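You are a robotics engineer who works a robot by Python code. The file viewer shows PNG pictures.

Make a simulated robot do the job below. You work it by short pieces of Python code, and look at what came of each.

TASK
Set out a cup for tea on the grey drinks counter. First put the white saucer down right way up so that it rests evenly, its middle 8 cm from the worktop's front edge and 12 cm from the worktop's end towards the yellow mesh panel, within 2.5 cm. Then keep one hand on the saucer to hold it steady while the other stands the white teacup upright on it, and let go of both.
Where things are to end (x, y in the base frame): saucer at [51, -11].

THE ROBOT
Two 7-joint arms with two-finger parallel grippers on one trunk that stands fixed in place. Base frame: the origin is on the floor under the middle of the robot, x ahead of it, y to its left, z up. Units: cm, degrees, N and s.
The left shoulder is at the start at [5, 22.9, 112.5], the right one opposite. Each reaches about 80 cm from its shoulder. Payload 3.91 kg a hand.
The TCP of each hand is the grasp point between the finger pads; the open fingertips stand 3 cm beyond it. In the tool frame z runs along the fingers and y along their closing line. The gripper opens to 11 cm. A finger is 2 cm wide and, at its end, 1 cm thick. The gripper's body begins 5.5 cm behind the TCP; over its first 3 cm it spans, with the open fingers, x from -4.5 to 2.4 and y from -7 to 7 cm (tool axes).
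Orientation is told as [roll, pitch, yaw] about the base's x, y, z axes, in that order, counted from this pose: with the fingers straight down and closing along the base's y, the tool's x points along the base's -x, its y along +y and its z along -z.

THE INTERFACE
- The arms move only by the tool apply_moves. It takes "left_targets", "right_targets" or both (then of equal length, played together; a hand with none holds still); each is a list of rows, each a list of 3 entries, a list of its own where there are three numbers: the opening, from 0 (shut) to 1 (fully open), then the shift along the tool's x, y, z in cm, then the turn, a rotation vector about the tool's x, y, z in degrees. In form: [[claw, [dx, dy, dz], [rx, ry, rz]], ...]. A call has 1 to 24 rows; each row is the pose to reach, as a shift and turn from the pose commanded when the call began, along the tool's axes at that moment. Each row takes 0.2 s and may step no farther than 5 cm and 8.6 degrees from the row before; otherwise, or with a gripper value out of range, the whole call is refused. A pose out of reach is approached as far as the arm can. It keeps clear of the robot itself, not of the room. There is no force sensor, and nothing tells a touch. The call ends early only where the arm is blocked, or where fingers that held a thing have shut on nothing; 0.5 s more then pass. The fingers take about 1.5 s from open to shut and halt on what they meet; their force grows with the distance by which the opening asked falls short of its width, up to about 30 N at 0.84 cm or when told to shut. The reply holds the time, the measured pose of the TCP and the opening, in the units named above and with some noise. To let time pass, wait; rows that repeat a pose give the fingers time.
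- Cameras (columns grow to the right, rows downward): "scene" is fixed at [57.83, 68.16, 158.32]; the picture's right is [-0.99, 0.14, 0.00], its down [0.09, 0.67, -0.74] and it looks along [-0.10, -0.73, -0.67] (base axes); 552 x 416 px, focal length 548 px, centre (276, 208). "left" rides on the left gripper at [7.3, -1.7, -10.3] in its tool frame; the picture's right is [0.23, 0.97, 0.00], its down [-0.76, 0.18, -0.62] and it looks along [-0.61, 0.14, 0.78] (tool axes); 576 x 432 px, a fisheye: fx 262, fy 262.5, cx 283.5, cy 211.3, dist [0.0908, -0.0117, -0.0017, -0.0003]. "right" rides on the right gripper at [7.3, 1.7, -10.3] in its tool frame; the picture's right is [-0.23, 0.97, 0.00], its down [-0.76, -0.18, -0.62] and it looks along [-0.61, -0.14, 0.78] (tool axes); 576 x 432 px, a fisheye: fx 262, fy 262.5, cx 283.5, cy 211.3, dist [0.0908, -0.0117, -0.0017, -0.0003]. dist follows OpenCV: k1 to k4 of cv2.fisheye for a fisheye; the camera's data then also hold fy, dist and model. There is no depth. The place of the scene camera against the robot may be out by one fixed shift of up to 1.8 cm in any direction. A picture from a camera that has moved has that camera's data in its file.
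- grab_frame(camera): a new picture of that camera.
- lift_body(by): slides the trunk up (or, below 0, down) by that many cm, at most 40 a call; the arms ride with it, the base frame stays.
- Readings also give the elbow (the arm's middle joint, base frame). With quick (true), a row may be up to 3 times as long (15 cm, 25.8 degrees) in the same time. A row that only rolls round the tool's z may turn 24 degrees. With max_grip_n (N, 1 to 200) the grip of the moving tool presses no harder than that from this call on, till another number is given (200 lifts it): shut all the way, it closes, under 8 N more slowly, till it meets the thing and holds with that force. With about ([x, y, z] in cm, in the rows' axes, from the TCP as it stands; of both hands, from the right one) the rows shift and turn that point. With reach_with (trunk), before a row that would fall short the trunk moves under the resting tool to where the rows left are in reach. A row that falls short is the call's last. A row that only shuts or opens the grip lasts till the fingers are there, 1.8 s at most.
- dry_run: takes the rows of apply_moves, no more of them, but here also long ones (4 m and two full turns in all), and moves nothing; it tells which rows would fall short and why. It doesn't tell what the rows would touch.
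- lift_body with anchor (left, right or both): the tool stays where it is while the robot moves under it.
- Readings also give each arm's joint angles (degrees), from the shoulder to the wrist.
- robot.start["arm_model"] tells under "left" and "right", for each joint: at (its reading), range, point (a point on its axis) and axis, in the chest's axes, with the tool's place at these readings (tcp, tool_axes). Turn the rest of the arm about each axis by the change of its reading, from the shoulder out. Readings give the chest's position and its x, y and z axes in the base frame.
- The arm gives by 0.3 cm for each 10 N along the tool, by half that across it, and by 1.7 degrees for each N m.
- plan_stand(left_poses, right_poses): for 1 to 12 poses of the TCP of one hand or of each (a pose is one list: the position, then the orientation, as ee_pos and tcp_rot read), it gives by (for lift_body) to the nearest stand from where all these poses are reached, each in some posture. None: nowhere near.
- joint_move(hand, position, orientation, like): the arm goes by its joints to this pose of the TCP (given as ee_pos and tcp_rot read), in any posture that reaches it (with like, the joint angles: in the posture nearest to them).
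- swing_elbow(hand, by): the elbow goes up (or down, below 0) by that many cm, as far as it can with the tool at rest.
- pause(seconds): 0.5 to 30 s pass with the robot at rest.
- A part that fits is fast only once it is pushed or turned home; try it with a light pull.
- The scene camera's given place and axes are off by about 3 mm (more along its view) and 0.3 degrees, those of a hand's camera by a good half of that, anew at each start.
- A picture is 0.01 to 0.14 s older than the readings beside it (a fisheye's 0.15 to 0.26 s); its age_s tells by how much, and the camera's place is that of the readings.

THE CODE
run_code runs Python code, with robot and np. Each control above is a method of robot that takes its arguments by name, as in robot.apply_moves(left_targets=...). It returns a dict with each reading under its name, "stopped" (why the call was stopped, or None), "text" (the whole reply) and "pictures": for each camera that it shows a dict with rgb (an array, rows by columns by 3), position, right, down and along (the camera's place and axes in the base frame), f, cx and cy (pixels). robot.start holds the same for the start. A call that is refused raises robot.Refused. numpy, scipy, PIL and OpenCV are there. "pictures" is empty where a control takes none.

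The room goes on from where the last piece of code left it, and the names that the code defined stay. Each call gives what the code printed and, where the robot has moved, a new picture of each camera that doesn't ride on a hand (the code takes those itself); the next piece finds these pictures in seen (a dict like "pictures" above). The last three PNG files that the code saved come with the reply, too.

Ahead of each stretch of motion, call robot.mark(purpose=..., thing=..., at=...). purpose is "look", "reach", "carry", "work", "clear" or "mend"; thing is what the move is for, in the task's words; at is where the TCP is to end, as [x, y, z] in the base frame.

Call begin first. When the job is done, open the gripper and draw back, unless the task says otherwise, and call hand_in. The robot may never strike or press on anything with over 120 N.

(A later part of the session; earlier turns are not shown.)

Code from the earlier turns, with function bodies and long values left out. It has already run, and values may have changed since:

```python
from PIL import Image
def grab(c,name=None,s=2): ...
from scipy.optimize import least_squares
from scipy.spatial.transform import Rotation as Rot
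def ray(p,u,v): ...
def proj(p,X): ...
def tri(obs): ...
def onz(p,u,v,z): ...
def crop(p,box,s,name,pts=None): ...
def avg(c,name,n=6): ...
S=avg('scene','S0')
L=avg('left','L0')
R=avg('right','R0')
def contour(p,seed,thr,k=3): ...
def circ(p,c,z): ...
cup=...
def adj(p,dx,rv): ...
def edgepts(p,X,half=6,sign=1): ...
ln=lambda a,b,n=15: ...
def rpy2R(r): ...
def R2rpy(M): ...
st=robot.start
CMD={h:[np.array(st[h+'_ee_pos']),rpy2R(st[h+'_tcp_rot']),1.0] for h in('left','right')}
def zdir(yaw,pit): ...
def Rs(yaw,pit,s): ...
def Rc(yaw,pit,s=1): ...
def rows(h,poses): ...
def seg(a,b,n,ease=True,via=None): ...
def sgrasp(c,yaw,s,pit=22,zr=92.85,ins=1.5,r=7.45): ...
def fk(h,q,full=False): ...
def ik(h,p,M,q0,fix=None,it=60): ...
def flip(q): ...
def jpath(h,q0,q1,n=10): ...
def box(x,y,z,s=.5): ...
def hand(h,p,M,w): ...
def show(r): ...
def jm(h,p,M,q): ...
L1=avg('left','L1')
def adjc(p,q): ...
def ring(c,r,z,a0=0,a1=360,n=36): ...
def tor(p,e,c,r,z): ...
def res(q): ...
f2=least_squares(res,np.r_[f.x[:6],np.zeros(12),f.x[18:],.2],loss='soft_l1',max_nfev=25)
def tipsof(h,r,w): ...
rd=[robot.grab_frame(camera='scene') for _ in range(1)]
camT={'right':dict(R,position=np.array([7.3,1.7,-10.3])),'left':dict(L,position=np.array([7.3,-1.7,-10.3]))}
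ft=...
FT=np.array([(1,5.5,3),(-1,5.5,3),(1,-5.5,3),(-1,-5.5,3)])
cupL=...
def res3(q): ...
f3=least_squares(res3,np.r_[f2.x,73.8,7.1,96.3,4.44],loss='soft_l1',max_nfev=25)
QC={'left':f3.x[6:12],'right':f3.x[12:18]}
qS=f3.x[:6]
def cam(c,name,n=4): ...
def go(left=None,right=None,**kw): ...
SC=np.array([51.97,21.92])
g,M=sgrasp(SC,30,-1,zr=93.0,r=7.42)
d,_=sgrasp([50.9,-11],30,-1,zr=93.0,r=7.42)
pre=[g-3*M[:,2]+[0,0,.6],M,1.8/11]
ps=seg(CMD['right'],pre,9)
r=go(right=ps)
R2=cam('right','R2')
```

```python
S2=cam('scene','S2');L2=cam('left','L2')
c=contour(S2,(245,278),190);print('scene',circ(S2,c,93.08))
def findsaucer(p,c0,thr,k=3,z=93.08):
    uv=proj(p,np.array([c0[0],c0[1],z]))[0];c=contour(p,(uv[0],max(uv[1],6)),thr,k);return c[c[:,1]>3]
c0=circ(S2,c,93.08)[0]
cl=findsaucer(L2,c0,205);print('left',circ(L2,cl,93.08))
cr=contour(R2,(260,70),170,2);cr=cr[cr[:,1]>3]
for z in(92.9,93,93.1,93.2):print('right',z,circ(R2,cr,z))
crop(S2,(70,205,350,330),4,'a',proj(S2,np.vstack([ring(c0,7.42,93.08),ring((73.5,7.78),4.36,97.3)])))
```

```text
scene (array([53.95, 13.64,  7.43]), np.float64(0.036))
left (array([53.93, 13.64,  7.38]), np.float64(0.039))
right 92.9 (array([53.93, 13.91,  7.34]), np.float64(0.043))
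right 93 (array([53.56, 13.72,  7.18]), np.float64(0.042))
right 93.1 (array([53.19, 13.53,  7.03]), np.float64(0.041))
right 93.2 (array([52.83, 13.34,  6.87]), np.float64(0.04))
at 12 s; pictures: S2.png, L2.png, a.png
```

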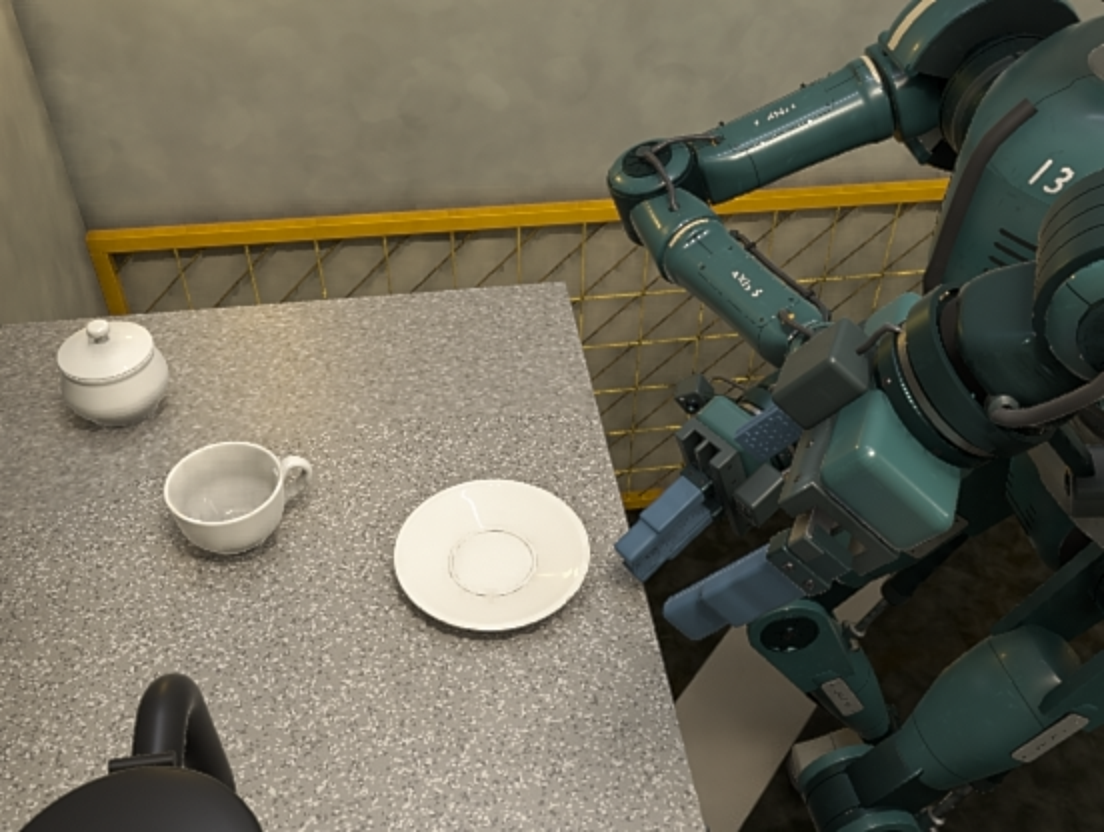

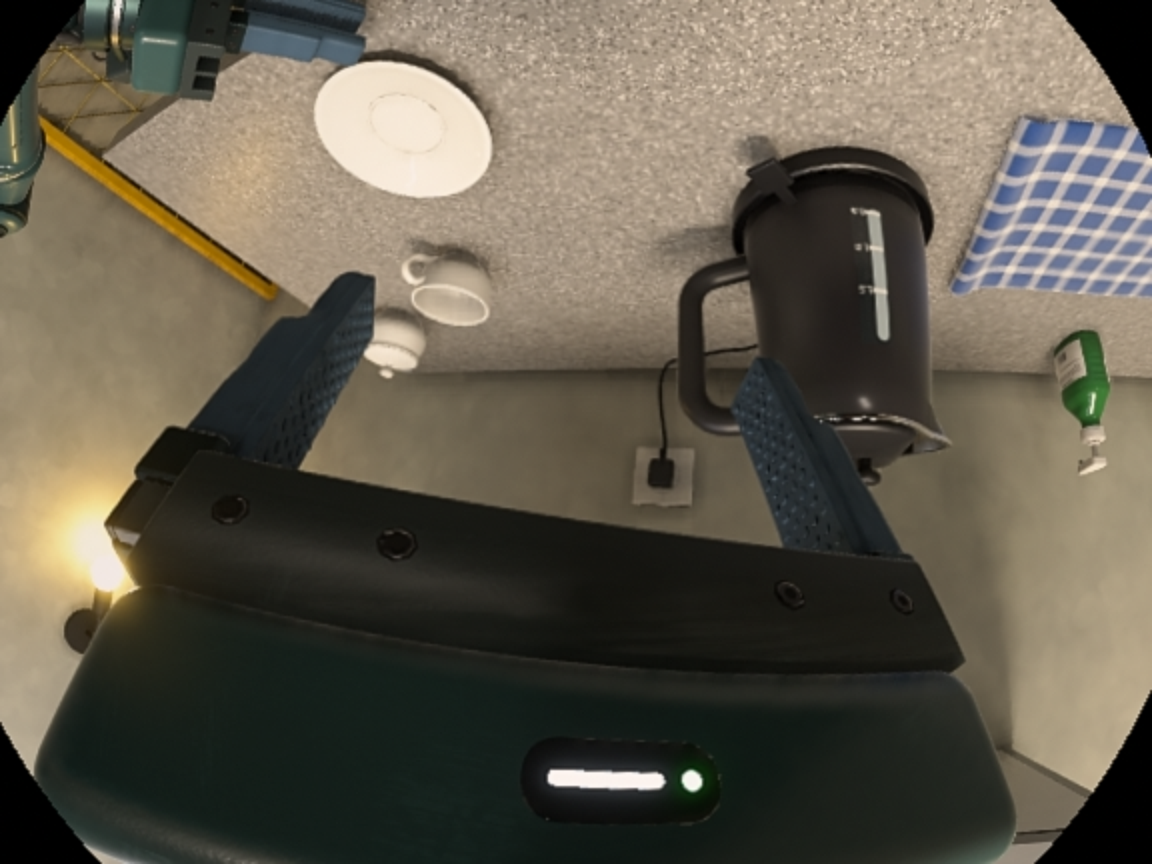

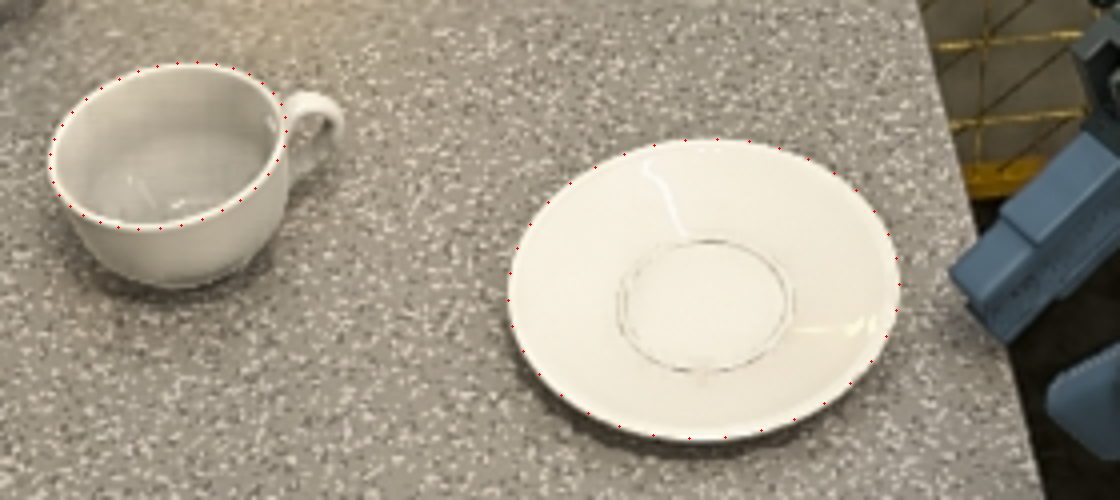

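```python
SC=np.array([53.94,13.68])
g,M=sgrasp(SC,24,-1,zr=92.9,r=7.42)
H=hand('right',g,M,.5);b=H[H[:,2]<91.2];print('body max x below counter top',b[:,0].max())
pre=[g-3*M[:,2]+[0,0,.6],M,1.8/11]
robot.mark(purpose='reach',thing='white saucer',at=g.round(1).tolist())
r=go(right=seg(CMD['right'],pre,6,via=(CMD['right'][0]+pre[0])/2+[-1.2,-1,0]))
R3=cam('right','R3');S3=cam('scene','S3');print(circ(S3,findsaucer(S3,SC,190),93.08))
crop(R3,(220,20,400,230),5,'a',proj(R3,np.vstack([ring(SC,7.42,93.08,n=72),ring(SC,3.3,91.0),tipsof('right',r,r['right_grip_width']),ln([42.8,4,91],[42.8,20,91])])))
crop(R3,(220,20,400,230),5,'b')
```

```text
body max x below counter top 48.41099105570368
stopped None t 13.6 chest [-0.09, -0.06, 112.34]
left [42.98, 35.48, 119.95] [0.0, -35.1, -30.1] 10.98 [-11.3, 108.1, 42.1, 103.5, 117.9, -78.3, -2.5] cmd [ 43.   35.5 120. ] [ -0. -35. -30.]
right [43.36, 8.91, 95.27] [-68.1, 0.0, 114.0] 1.84 [69.4, 12.4, -93.3, 118.2, 1.0, -83.6, -5.6] cmd [43.35  8.96 95.19] [-68.   0. 114.]
(array([53.96, 13.64,  7.42]), np.float64(0.038))
at 14 s; pictures: scene, S3.png, a.png, b.png
```

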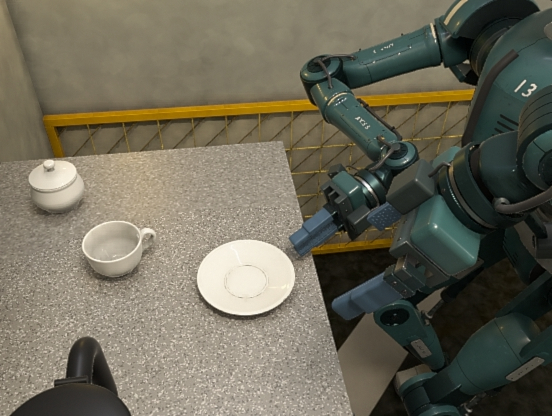

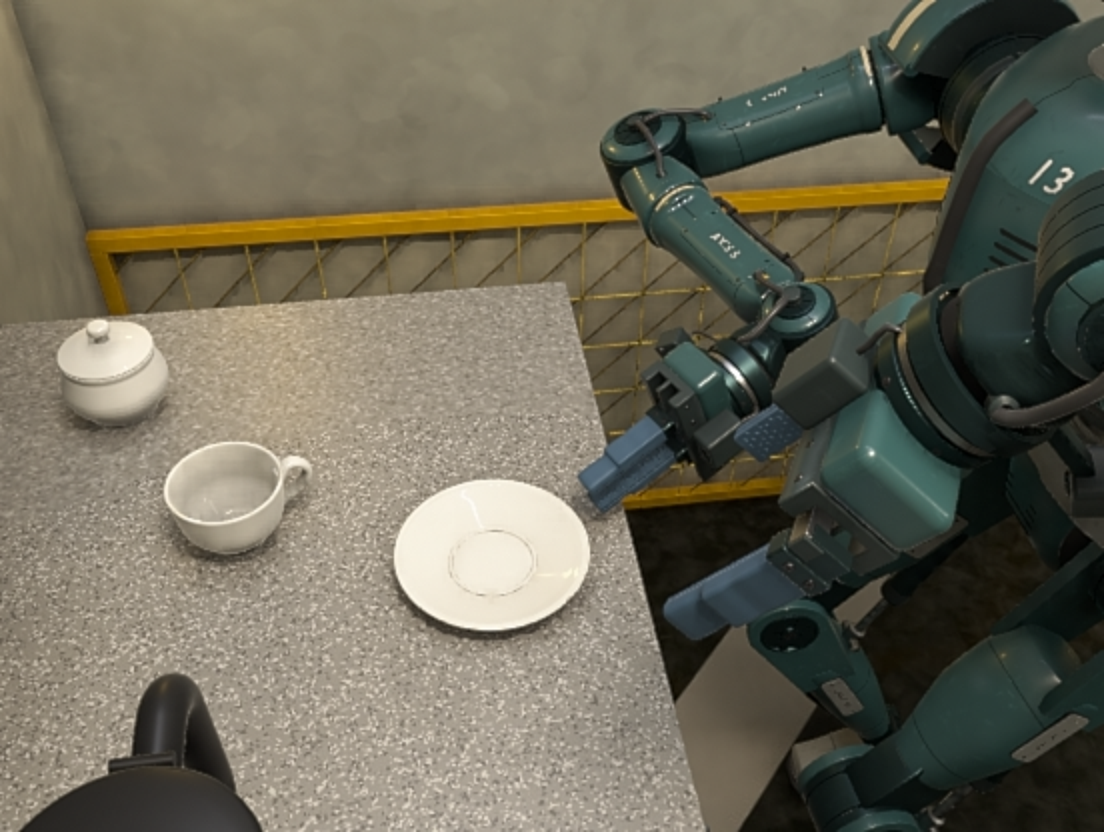

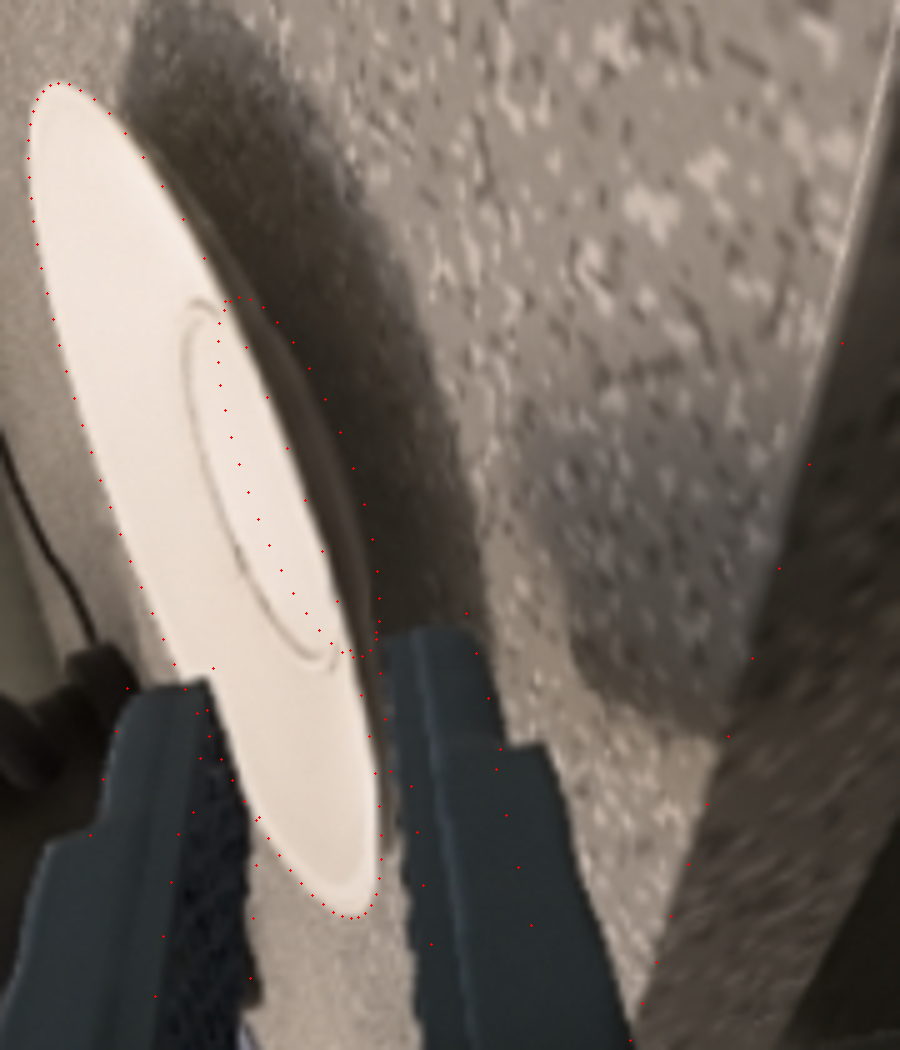

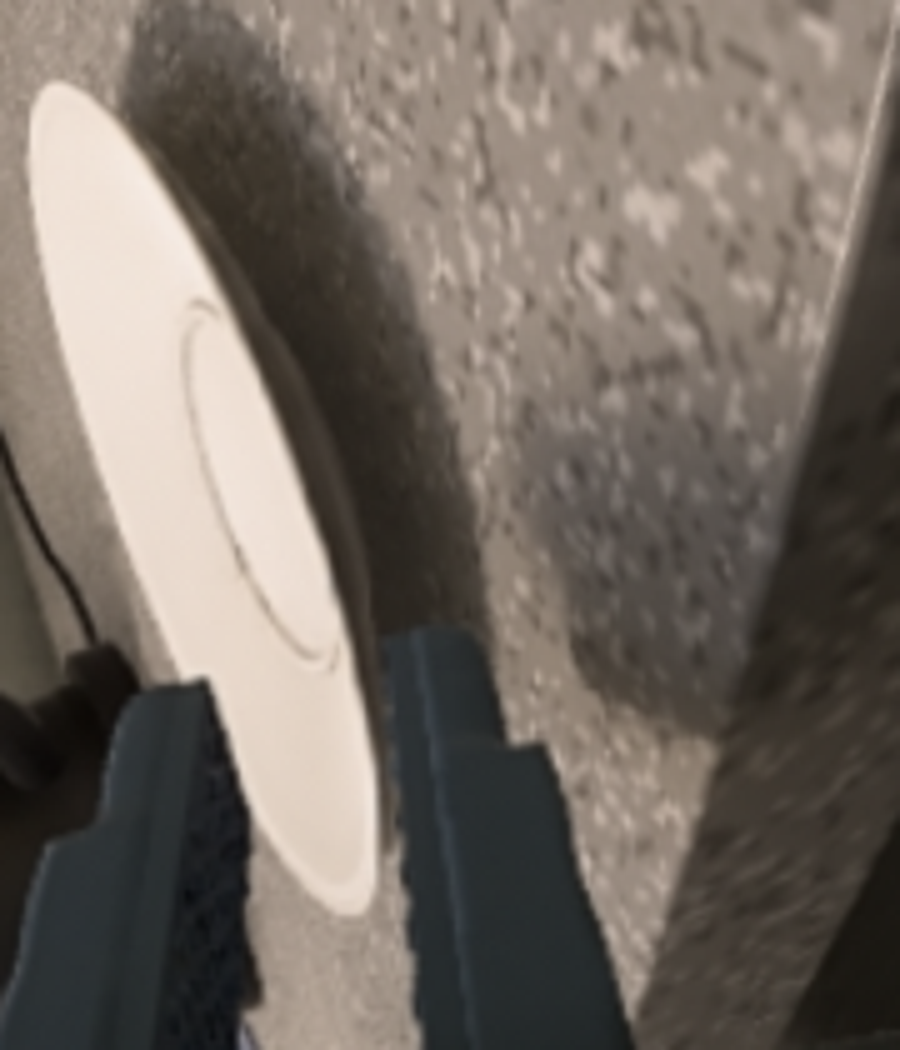

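```python
r=go(right=seg(CMD['right'],[g+[0,0,.6],M,1.8/11],4))
R4=cam('right','R4');S4=cam('scene','S4')
crop(S4,(180,190,350,330),6,'a',proj(S4,ring(SC,7.42,93.08)))
crop(R4,(200,0,400,230),5,'b',proj(R4,np.vstack([ring(SC,7.42,93.08,n=72)])))
```

```text
stopped None t 14.6 chest [-0.09, -0.06, 112.34]
left [42.99, 35.48, 119.94] [0.0, -35.1, -30.1] 10.98 [-11.3, 108.1, 42.1, 103.5, 117.9, -78.3, -2.5] cmd [ 43.   35.5 120. ] [ -0. -35. -30.]
right [45.93, 9.96, 94.17] [-68.1, 0.0, 114.0] 1.84 [69.0, 11.2, -93.1, 111.9, 0.9, -78.5, -6.0] cmd [45.89 10.1  94.06] [-68.   0. 114.]
at 15 s; pictures: scene, S4.png, a.png, b.png
```

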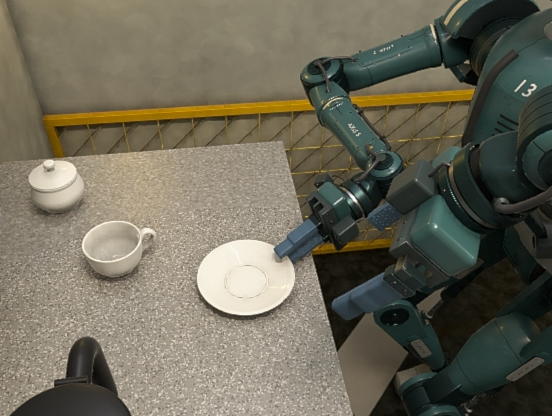

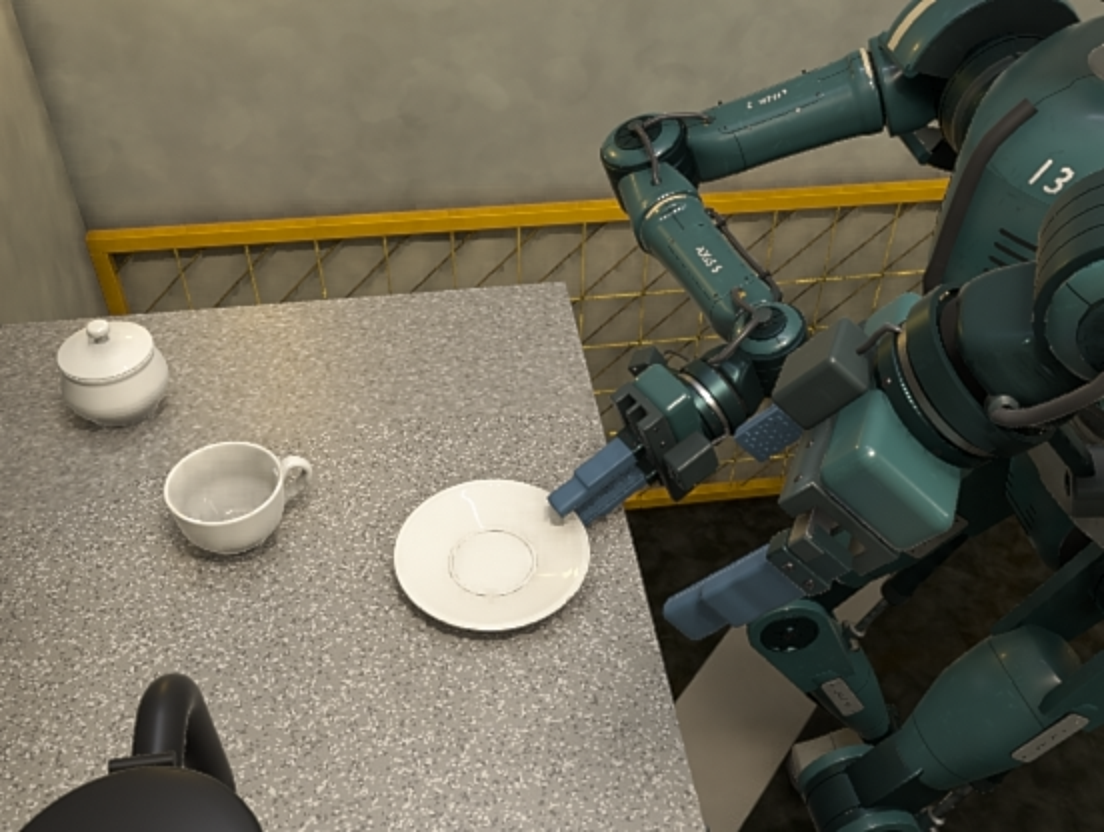

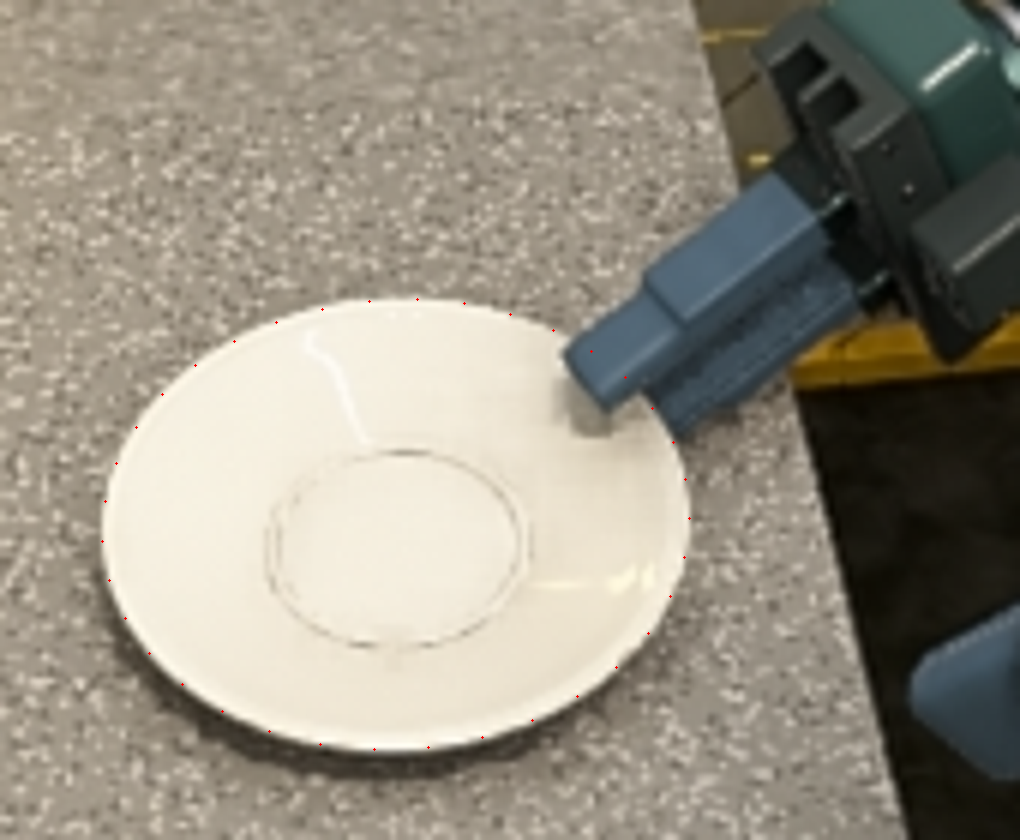

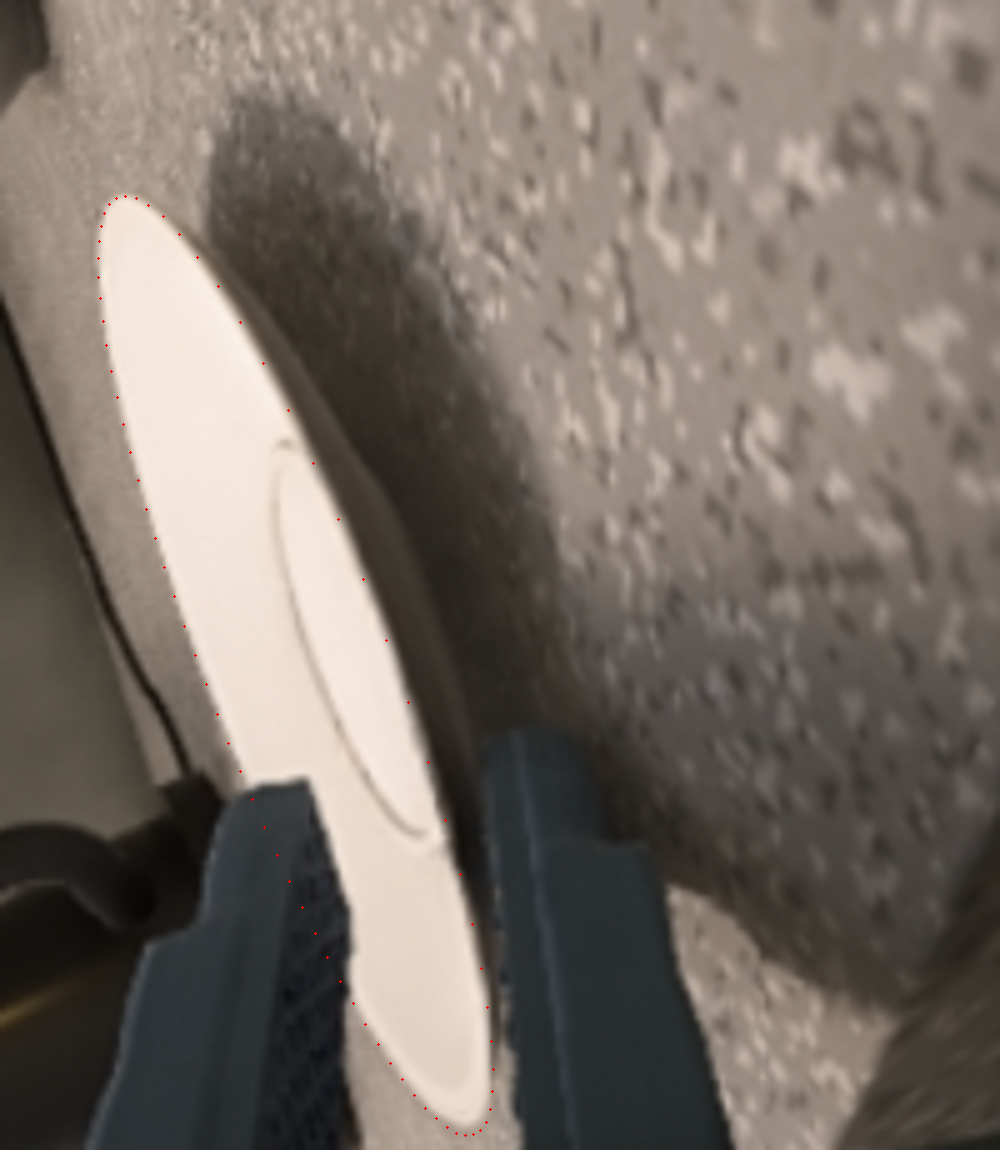

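```python
g=g+.15*M[:,2]
r=go(right=[[g+[0,0,.4],M,1.2/11],[g+[0,0,.1],M,0],[g,M,0],[g,M,0]])
def fitsaucer(views,c0,rad=7.42):
    def rs(q):
        Q=Rot.from_rotvec(np.radians([q[3],q[4],0])).as_matrix();n=Q[:,2];o=[]
        for p,e in views:
            X=ring((0,0),rad,0,n=1440)@Q.T+q[:3]-p['position']
            for a in e:
                oo,d=ray(p,*a);Y=oo+d*((q[:3]-oo)@n)/(d@n)
                o.append(np.sign(np.linalg.norm(Y-q[:3])-rad)*np.linalg.norm(np.cross(X,d),axis=1).min())
        return np.array(o)
    f=least_squares(rs,np.r_[c0,0.01,0.01],loss='soft_l1',f_scale=.05)
    f=least_squares(rs,f.x,loss='cauchy',f_scale=.05);return f.x,np.median(np.abs(f.fun)).round(3)
def look(c0,tag):
    Rr=cam('right','R'+tag);Ss=cam('scene','S'+tag)
    cs=findsaucer(Ss,c0,190,z=c0[2]);cr=findsaucer(Rr,c0,185,2,z=c0[2])
    q,e=fitsaucer([(Ss,cs[::2]),(Rr,cr[::3])],c0);print('saucer',q,e)
    X=ring((0,0),7.42,0,n=72)@Rot.from_rotvec(np.radians([q[3],q[4],0])).as_matrix().T+q[:3]
    crop(Rr,(200,0,400,230),5,'b',proj(Rr,X));return q,Ss,Rr
q,_,_=look(np.r_[SC,93.08],'5')
```

```text
stopped None t 15.5 chest [-0.12, -0.08, 112.35]
left [42.96, 35.45, 119.97] [0.1, -35.1, -30.2] 10.98 [-11.3, 108.1, 42.1, 103.5, 117.9, -78.3, -2.5] cmd [ 43.   35.5 120. ] [ -0. -35. -30.]
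right [45.96, 10.33, 93.6] [-68.4, 0.3, 113.8] 0.15 [68.4, 10.9, -93.6, 111.0, -0.2, -78.0, -5.6] cmd [46.02 10.15 93.41] [-68.   0. 114.]
saucer [54.12 13.69 93.13  0.15 -0.5 ] 0.021
at 16 s; pictures: scene, R5.png, S5.png, b.png
```

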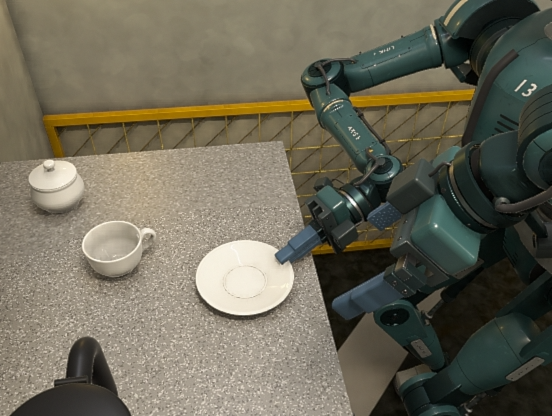

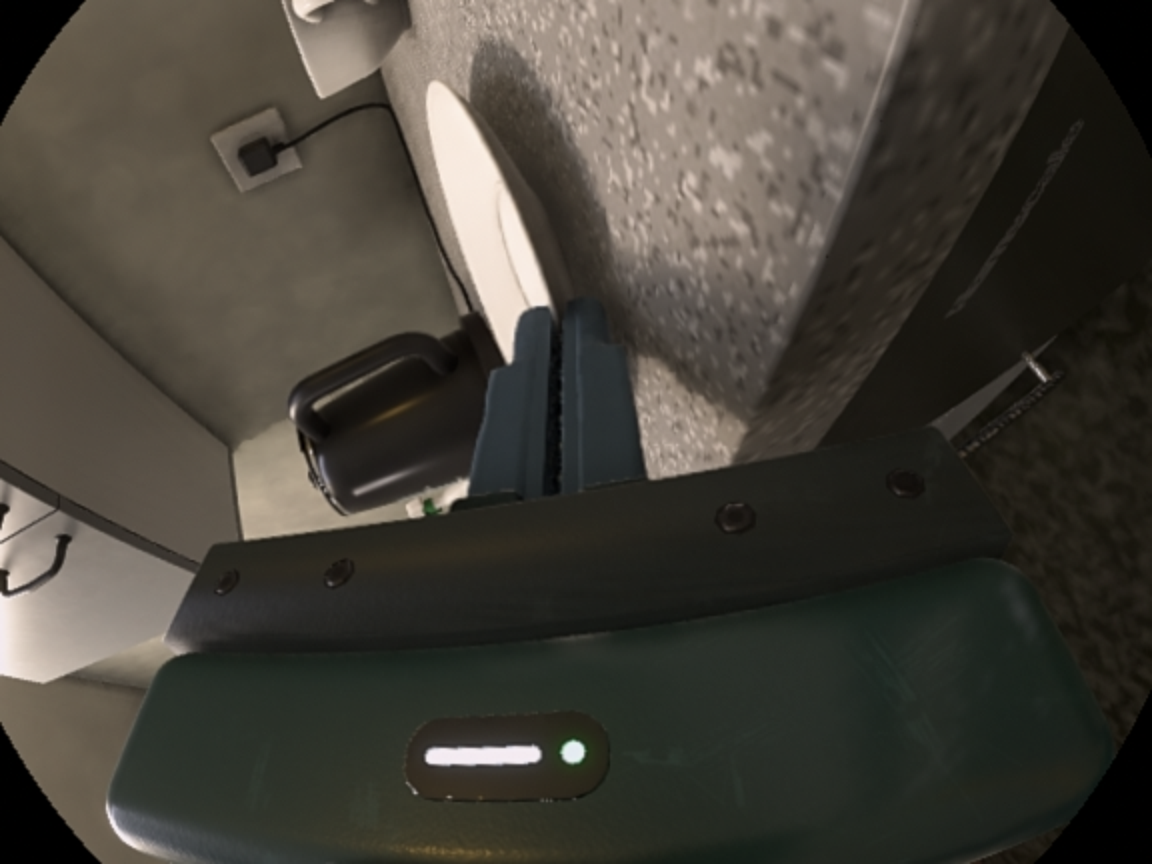

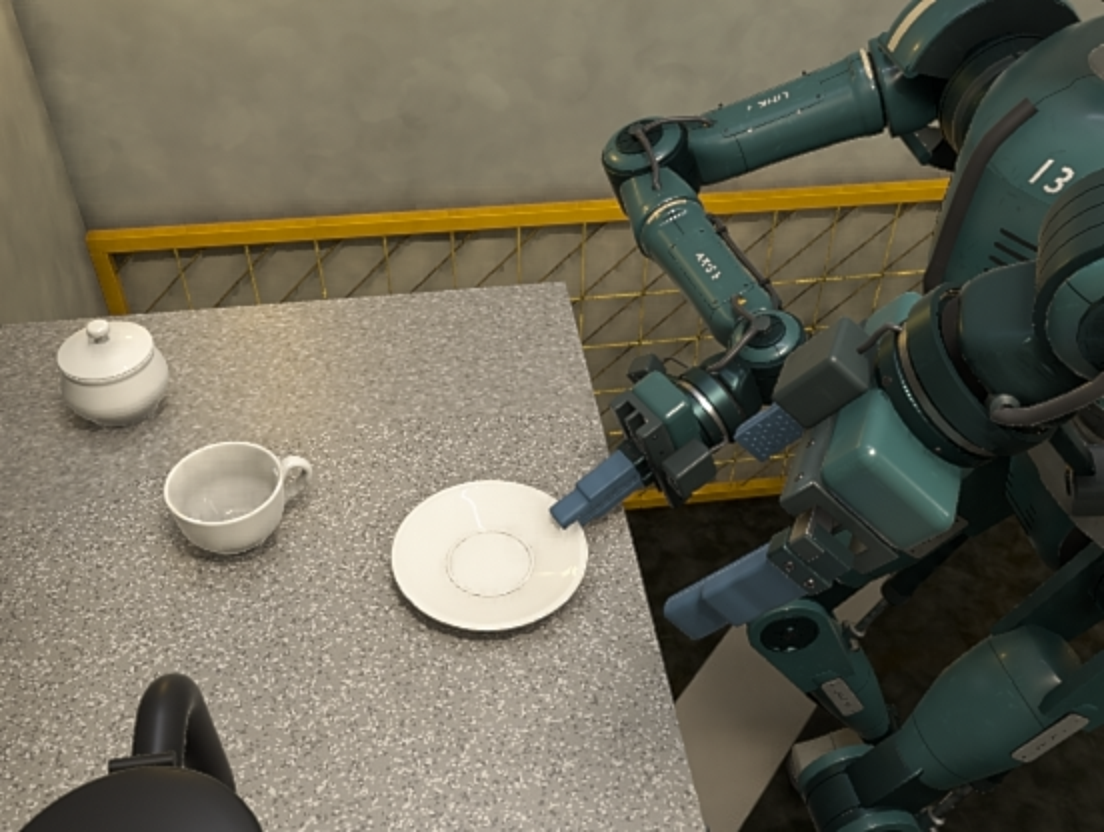

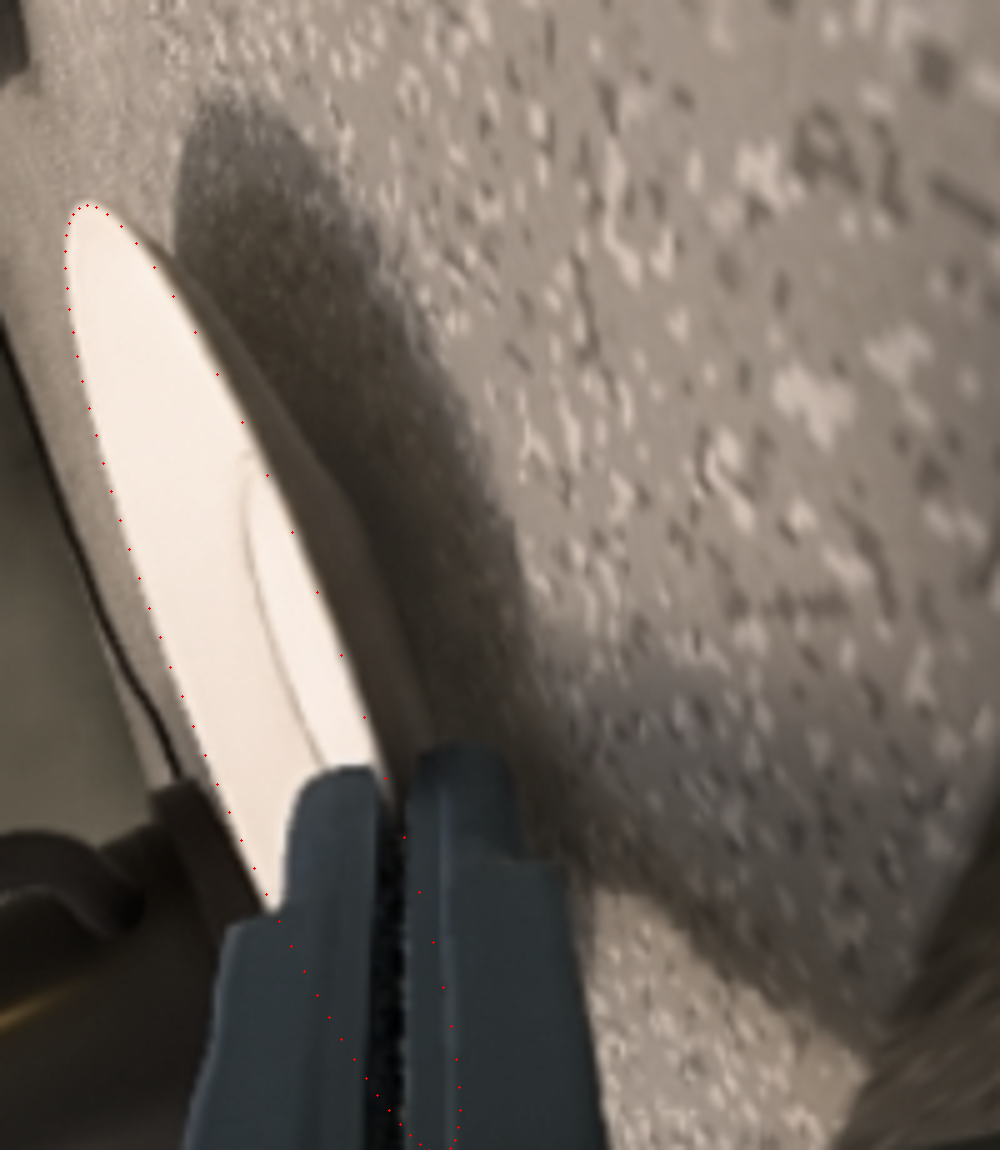

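```python
robot.mark(purpose='carry',thing='white saucer',at=[43.3,-15.4,93.5])
r=go(right=seg(CMD['right'],[g+[-.1,-1,2.5],M,0],4,via=g+[0,0,2]))
q,_,_=look(np.r_[54,12.7,95.5],'6')
```

```text
stopped None t 16.6 chest [-0.08, -0.06, 112.34]
left [43.0, 35.47, 119.94] [0.0, -35.1, -30.1] 10.98 [-11.3, 108.1, 42.1, 103.4, 117.9, -78.3, -2.5] cmd [ 43.   35.5 120. ] [ -0. -35. -30.]
right [45.88, 9.21, 95.91] [-67.8, 0.1, 113.9] 0.21 [70.4, 12.5, -91.1, 114.3, 3.6, -79.6, -7.7] cmd [45.92  9.15 95.91] [-68.   0. 114.]
saucer [53.99 12.76 95.02 -0.67  2.32] 0.021
at 17 s; pictures: scene, R6.png, S6.png, b.png
```

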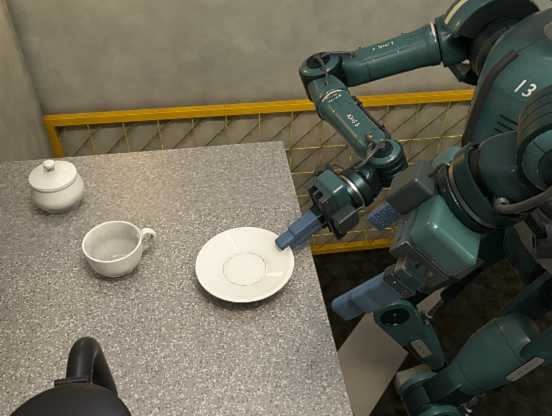

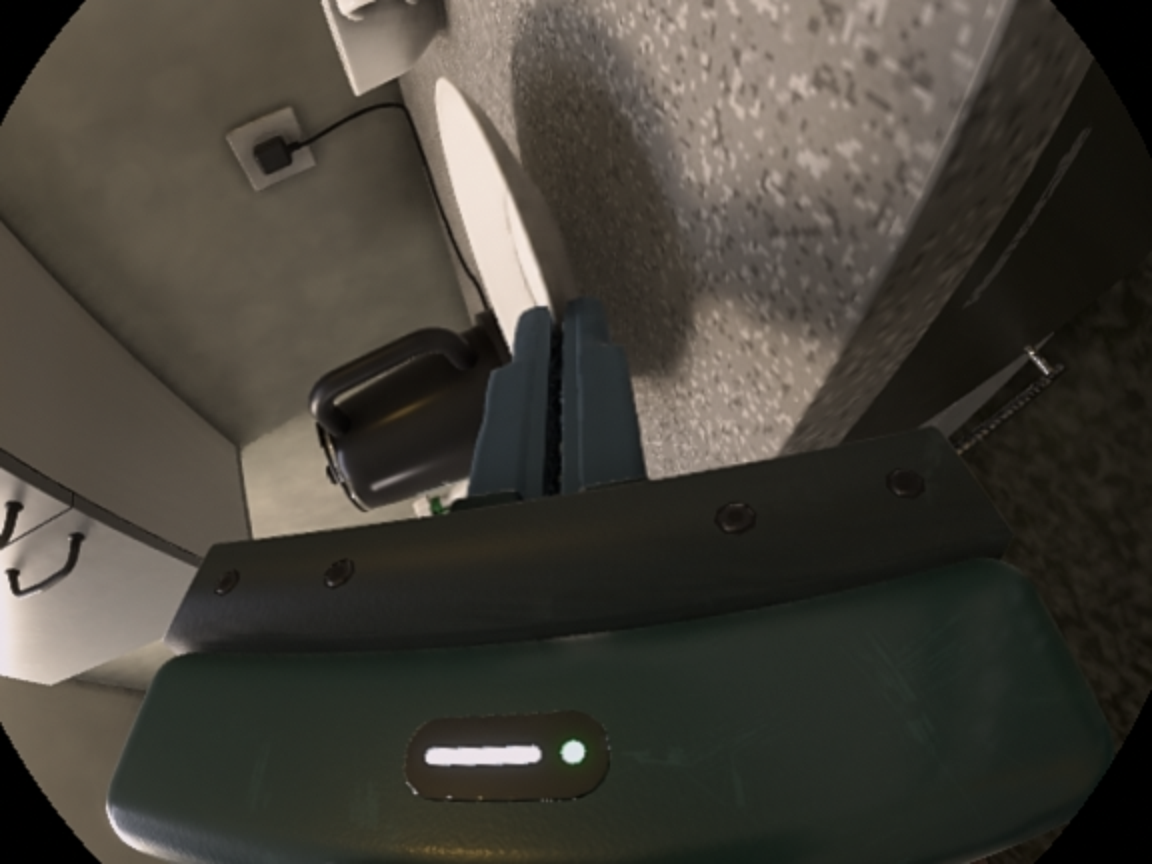

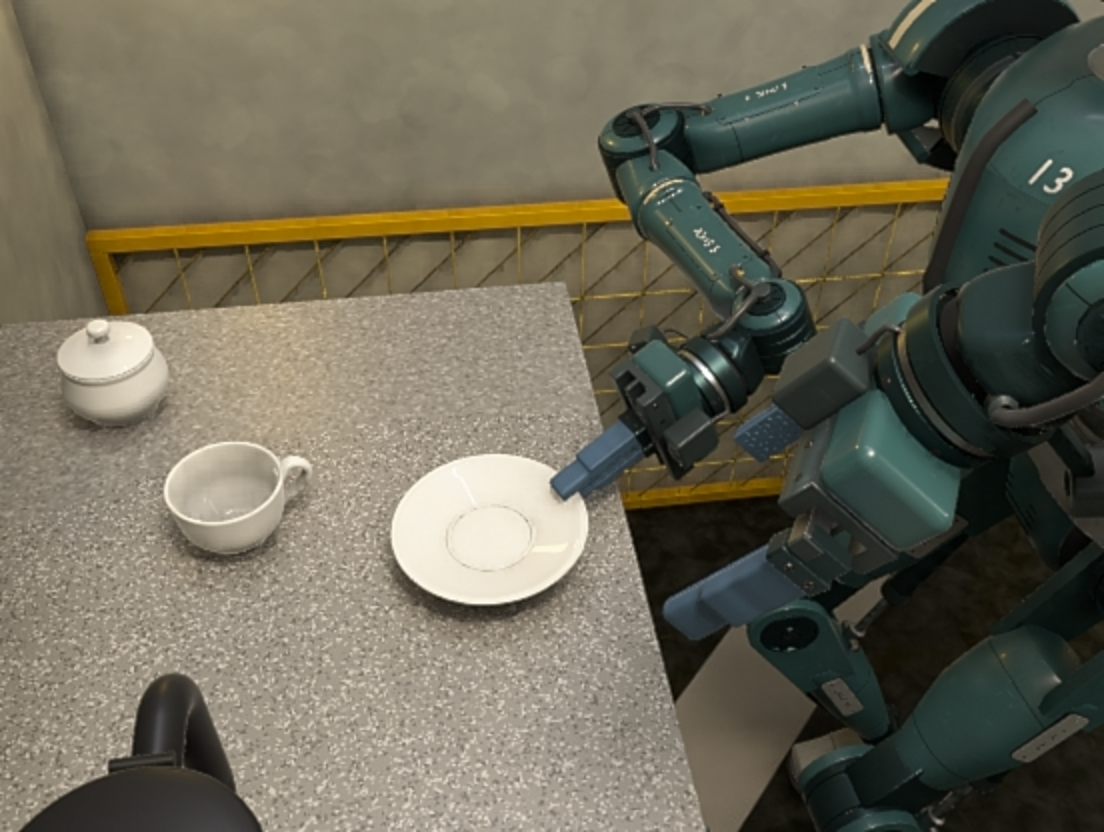

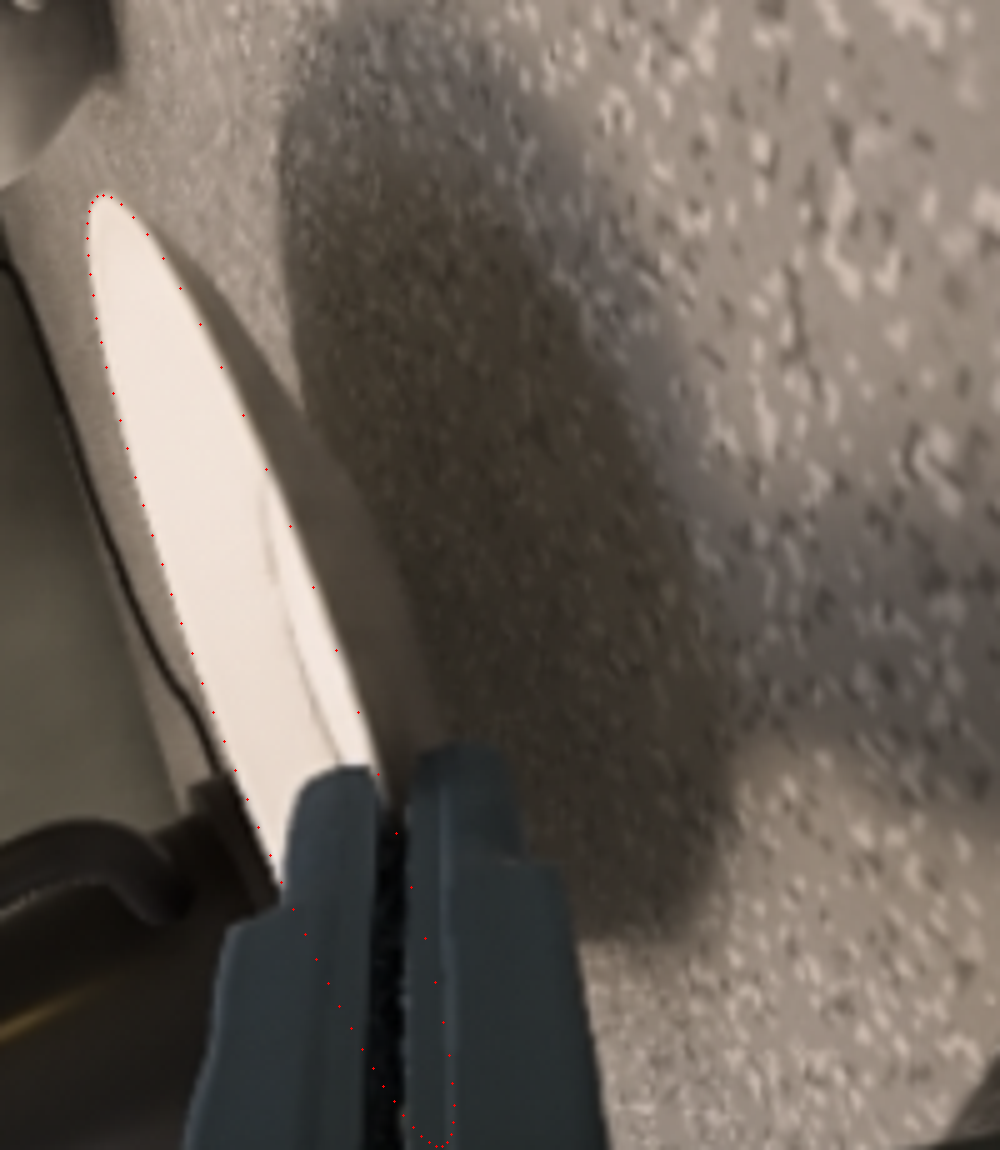

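```python
TG=np.array([50.9,-11.0]);yw=32
MD=Rs(yw,21.5,-1);d=np.r_[TG-8.88*np.array([np.cos(np.radians(yw)),np.sin(np.radians(yw))]),93.45]
ps=seg(CMD['right'],[d+[0,0,1.1],MD,0],12,via=(CMD['right'][0]*.3+d*.7)+[0,0,2.6])
print(robot.dry_run(right_targets=rows('right',ps+[[d,MD,0]]))['text'])
robot.mark(purpose='carry',thing='white saucer',at=d.round(1).tolist())
r=go(right=ps)
q,_,_=look(np.r_[TG,93.8],'7')
```

```text
every row is in reach
stopped None t 19.4 chest [-0.07, -0.13, 112.49]
left [43.0, 35.48, 119.93] [0.0, -35.1, -30.1] 10.98 [-11.3, 108.2, 42.1, 103.4, 117.9, -78.3, -2.5] cmd [ 43.   35.5 120. ] [ -0. -35. -30.]
right [43.28, -15.75, 94.52] [-68.6, 0.3, 121.7] 0.21 [68.1, 71.2, -93.7, 137.6, -1.9, -37.2, -10.7] cmd [ 43.37 -15.71  94.55] [-68.5   0.  122. ]
saucer [ 50.88 -10.91  93.78  -0.78   2.02] 0.021
at 19 s; pictures: scene, R7.png, S7.png, b.png
```

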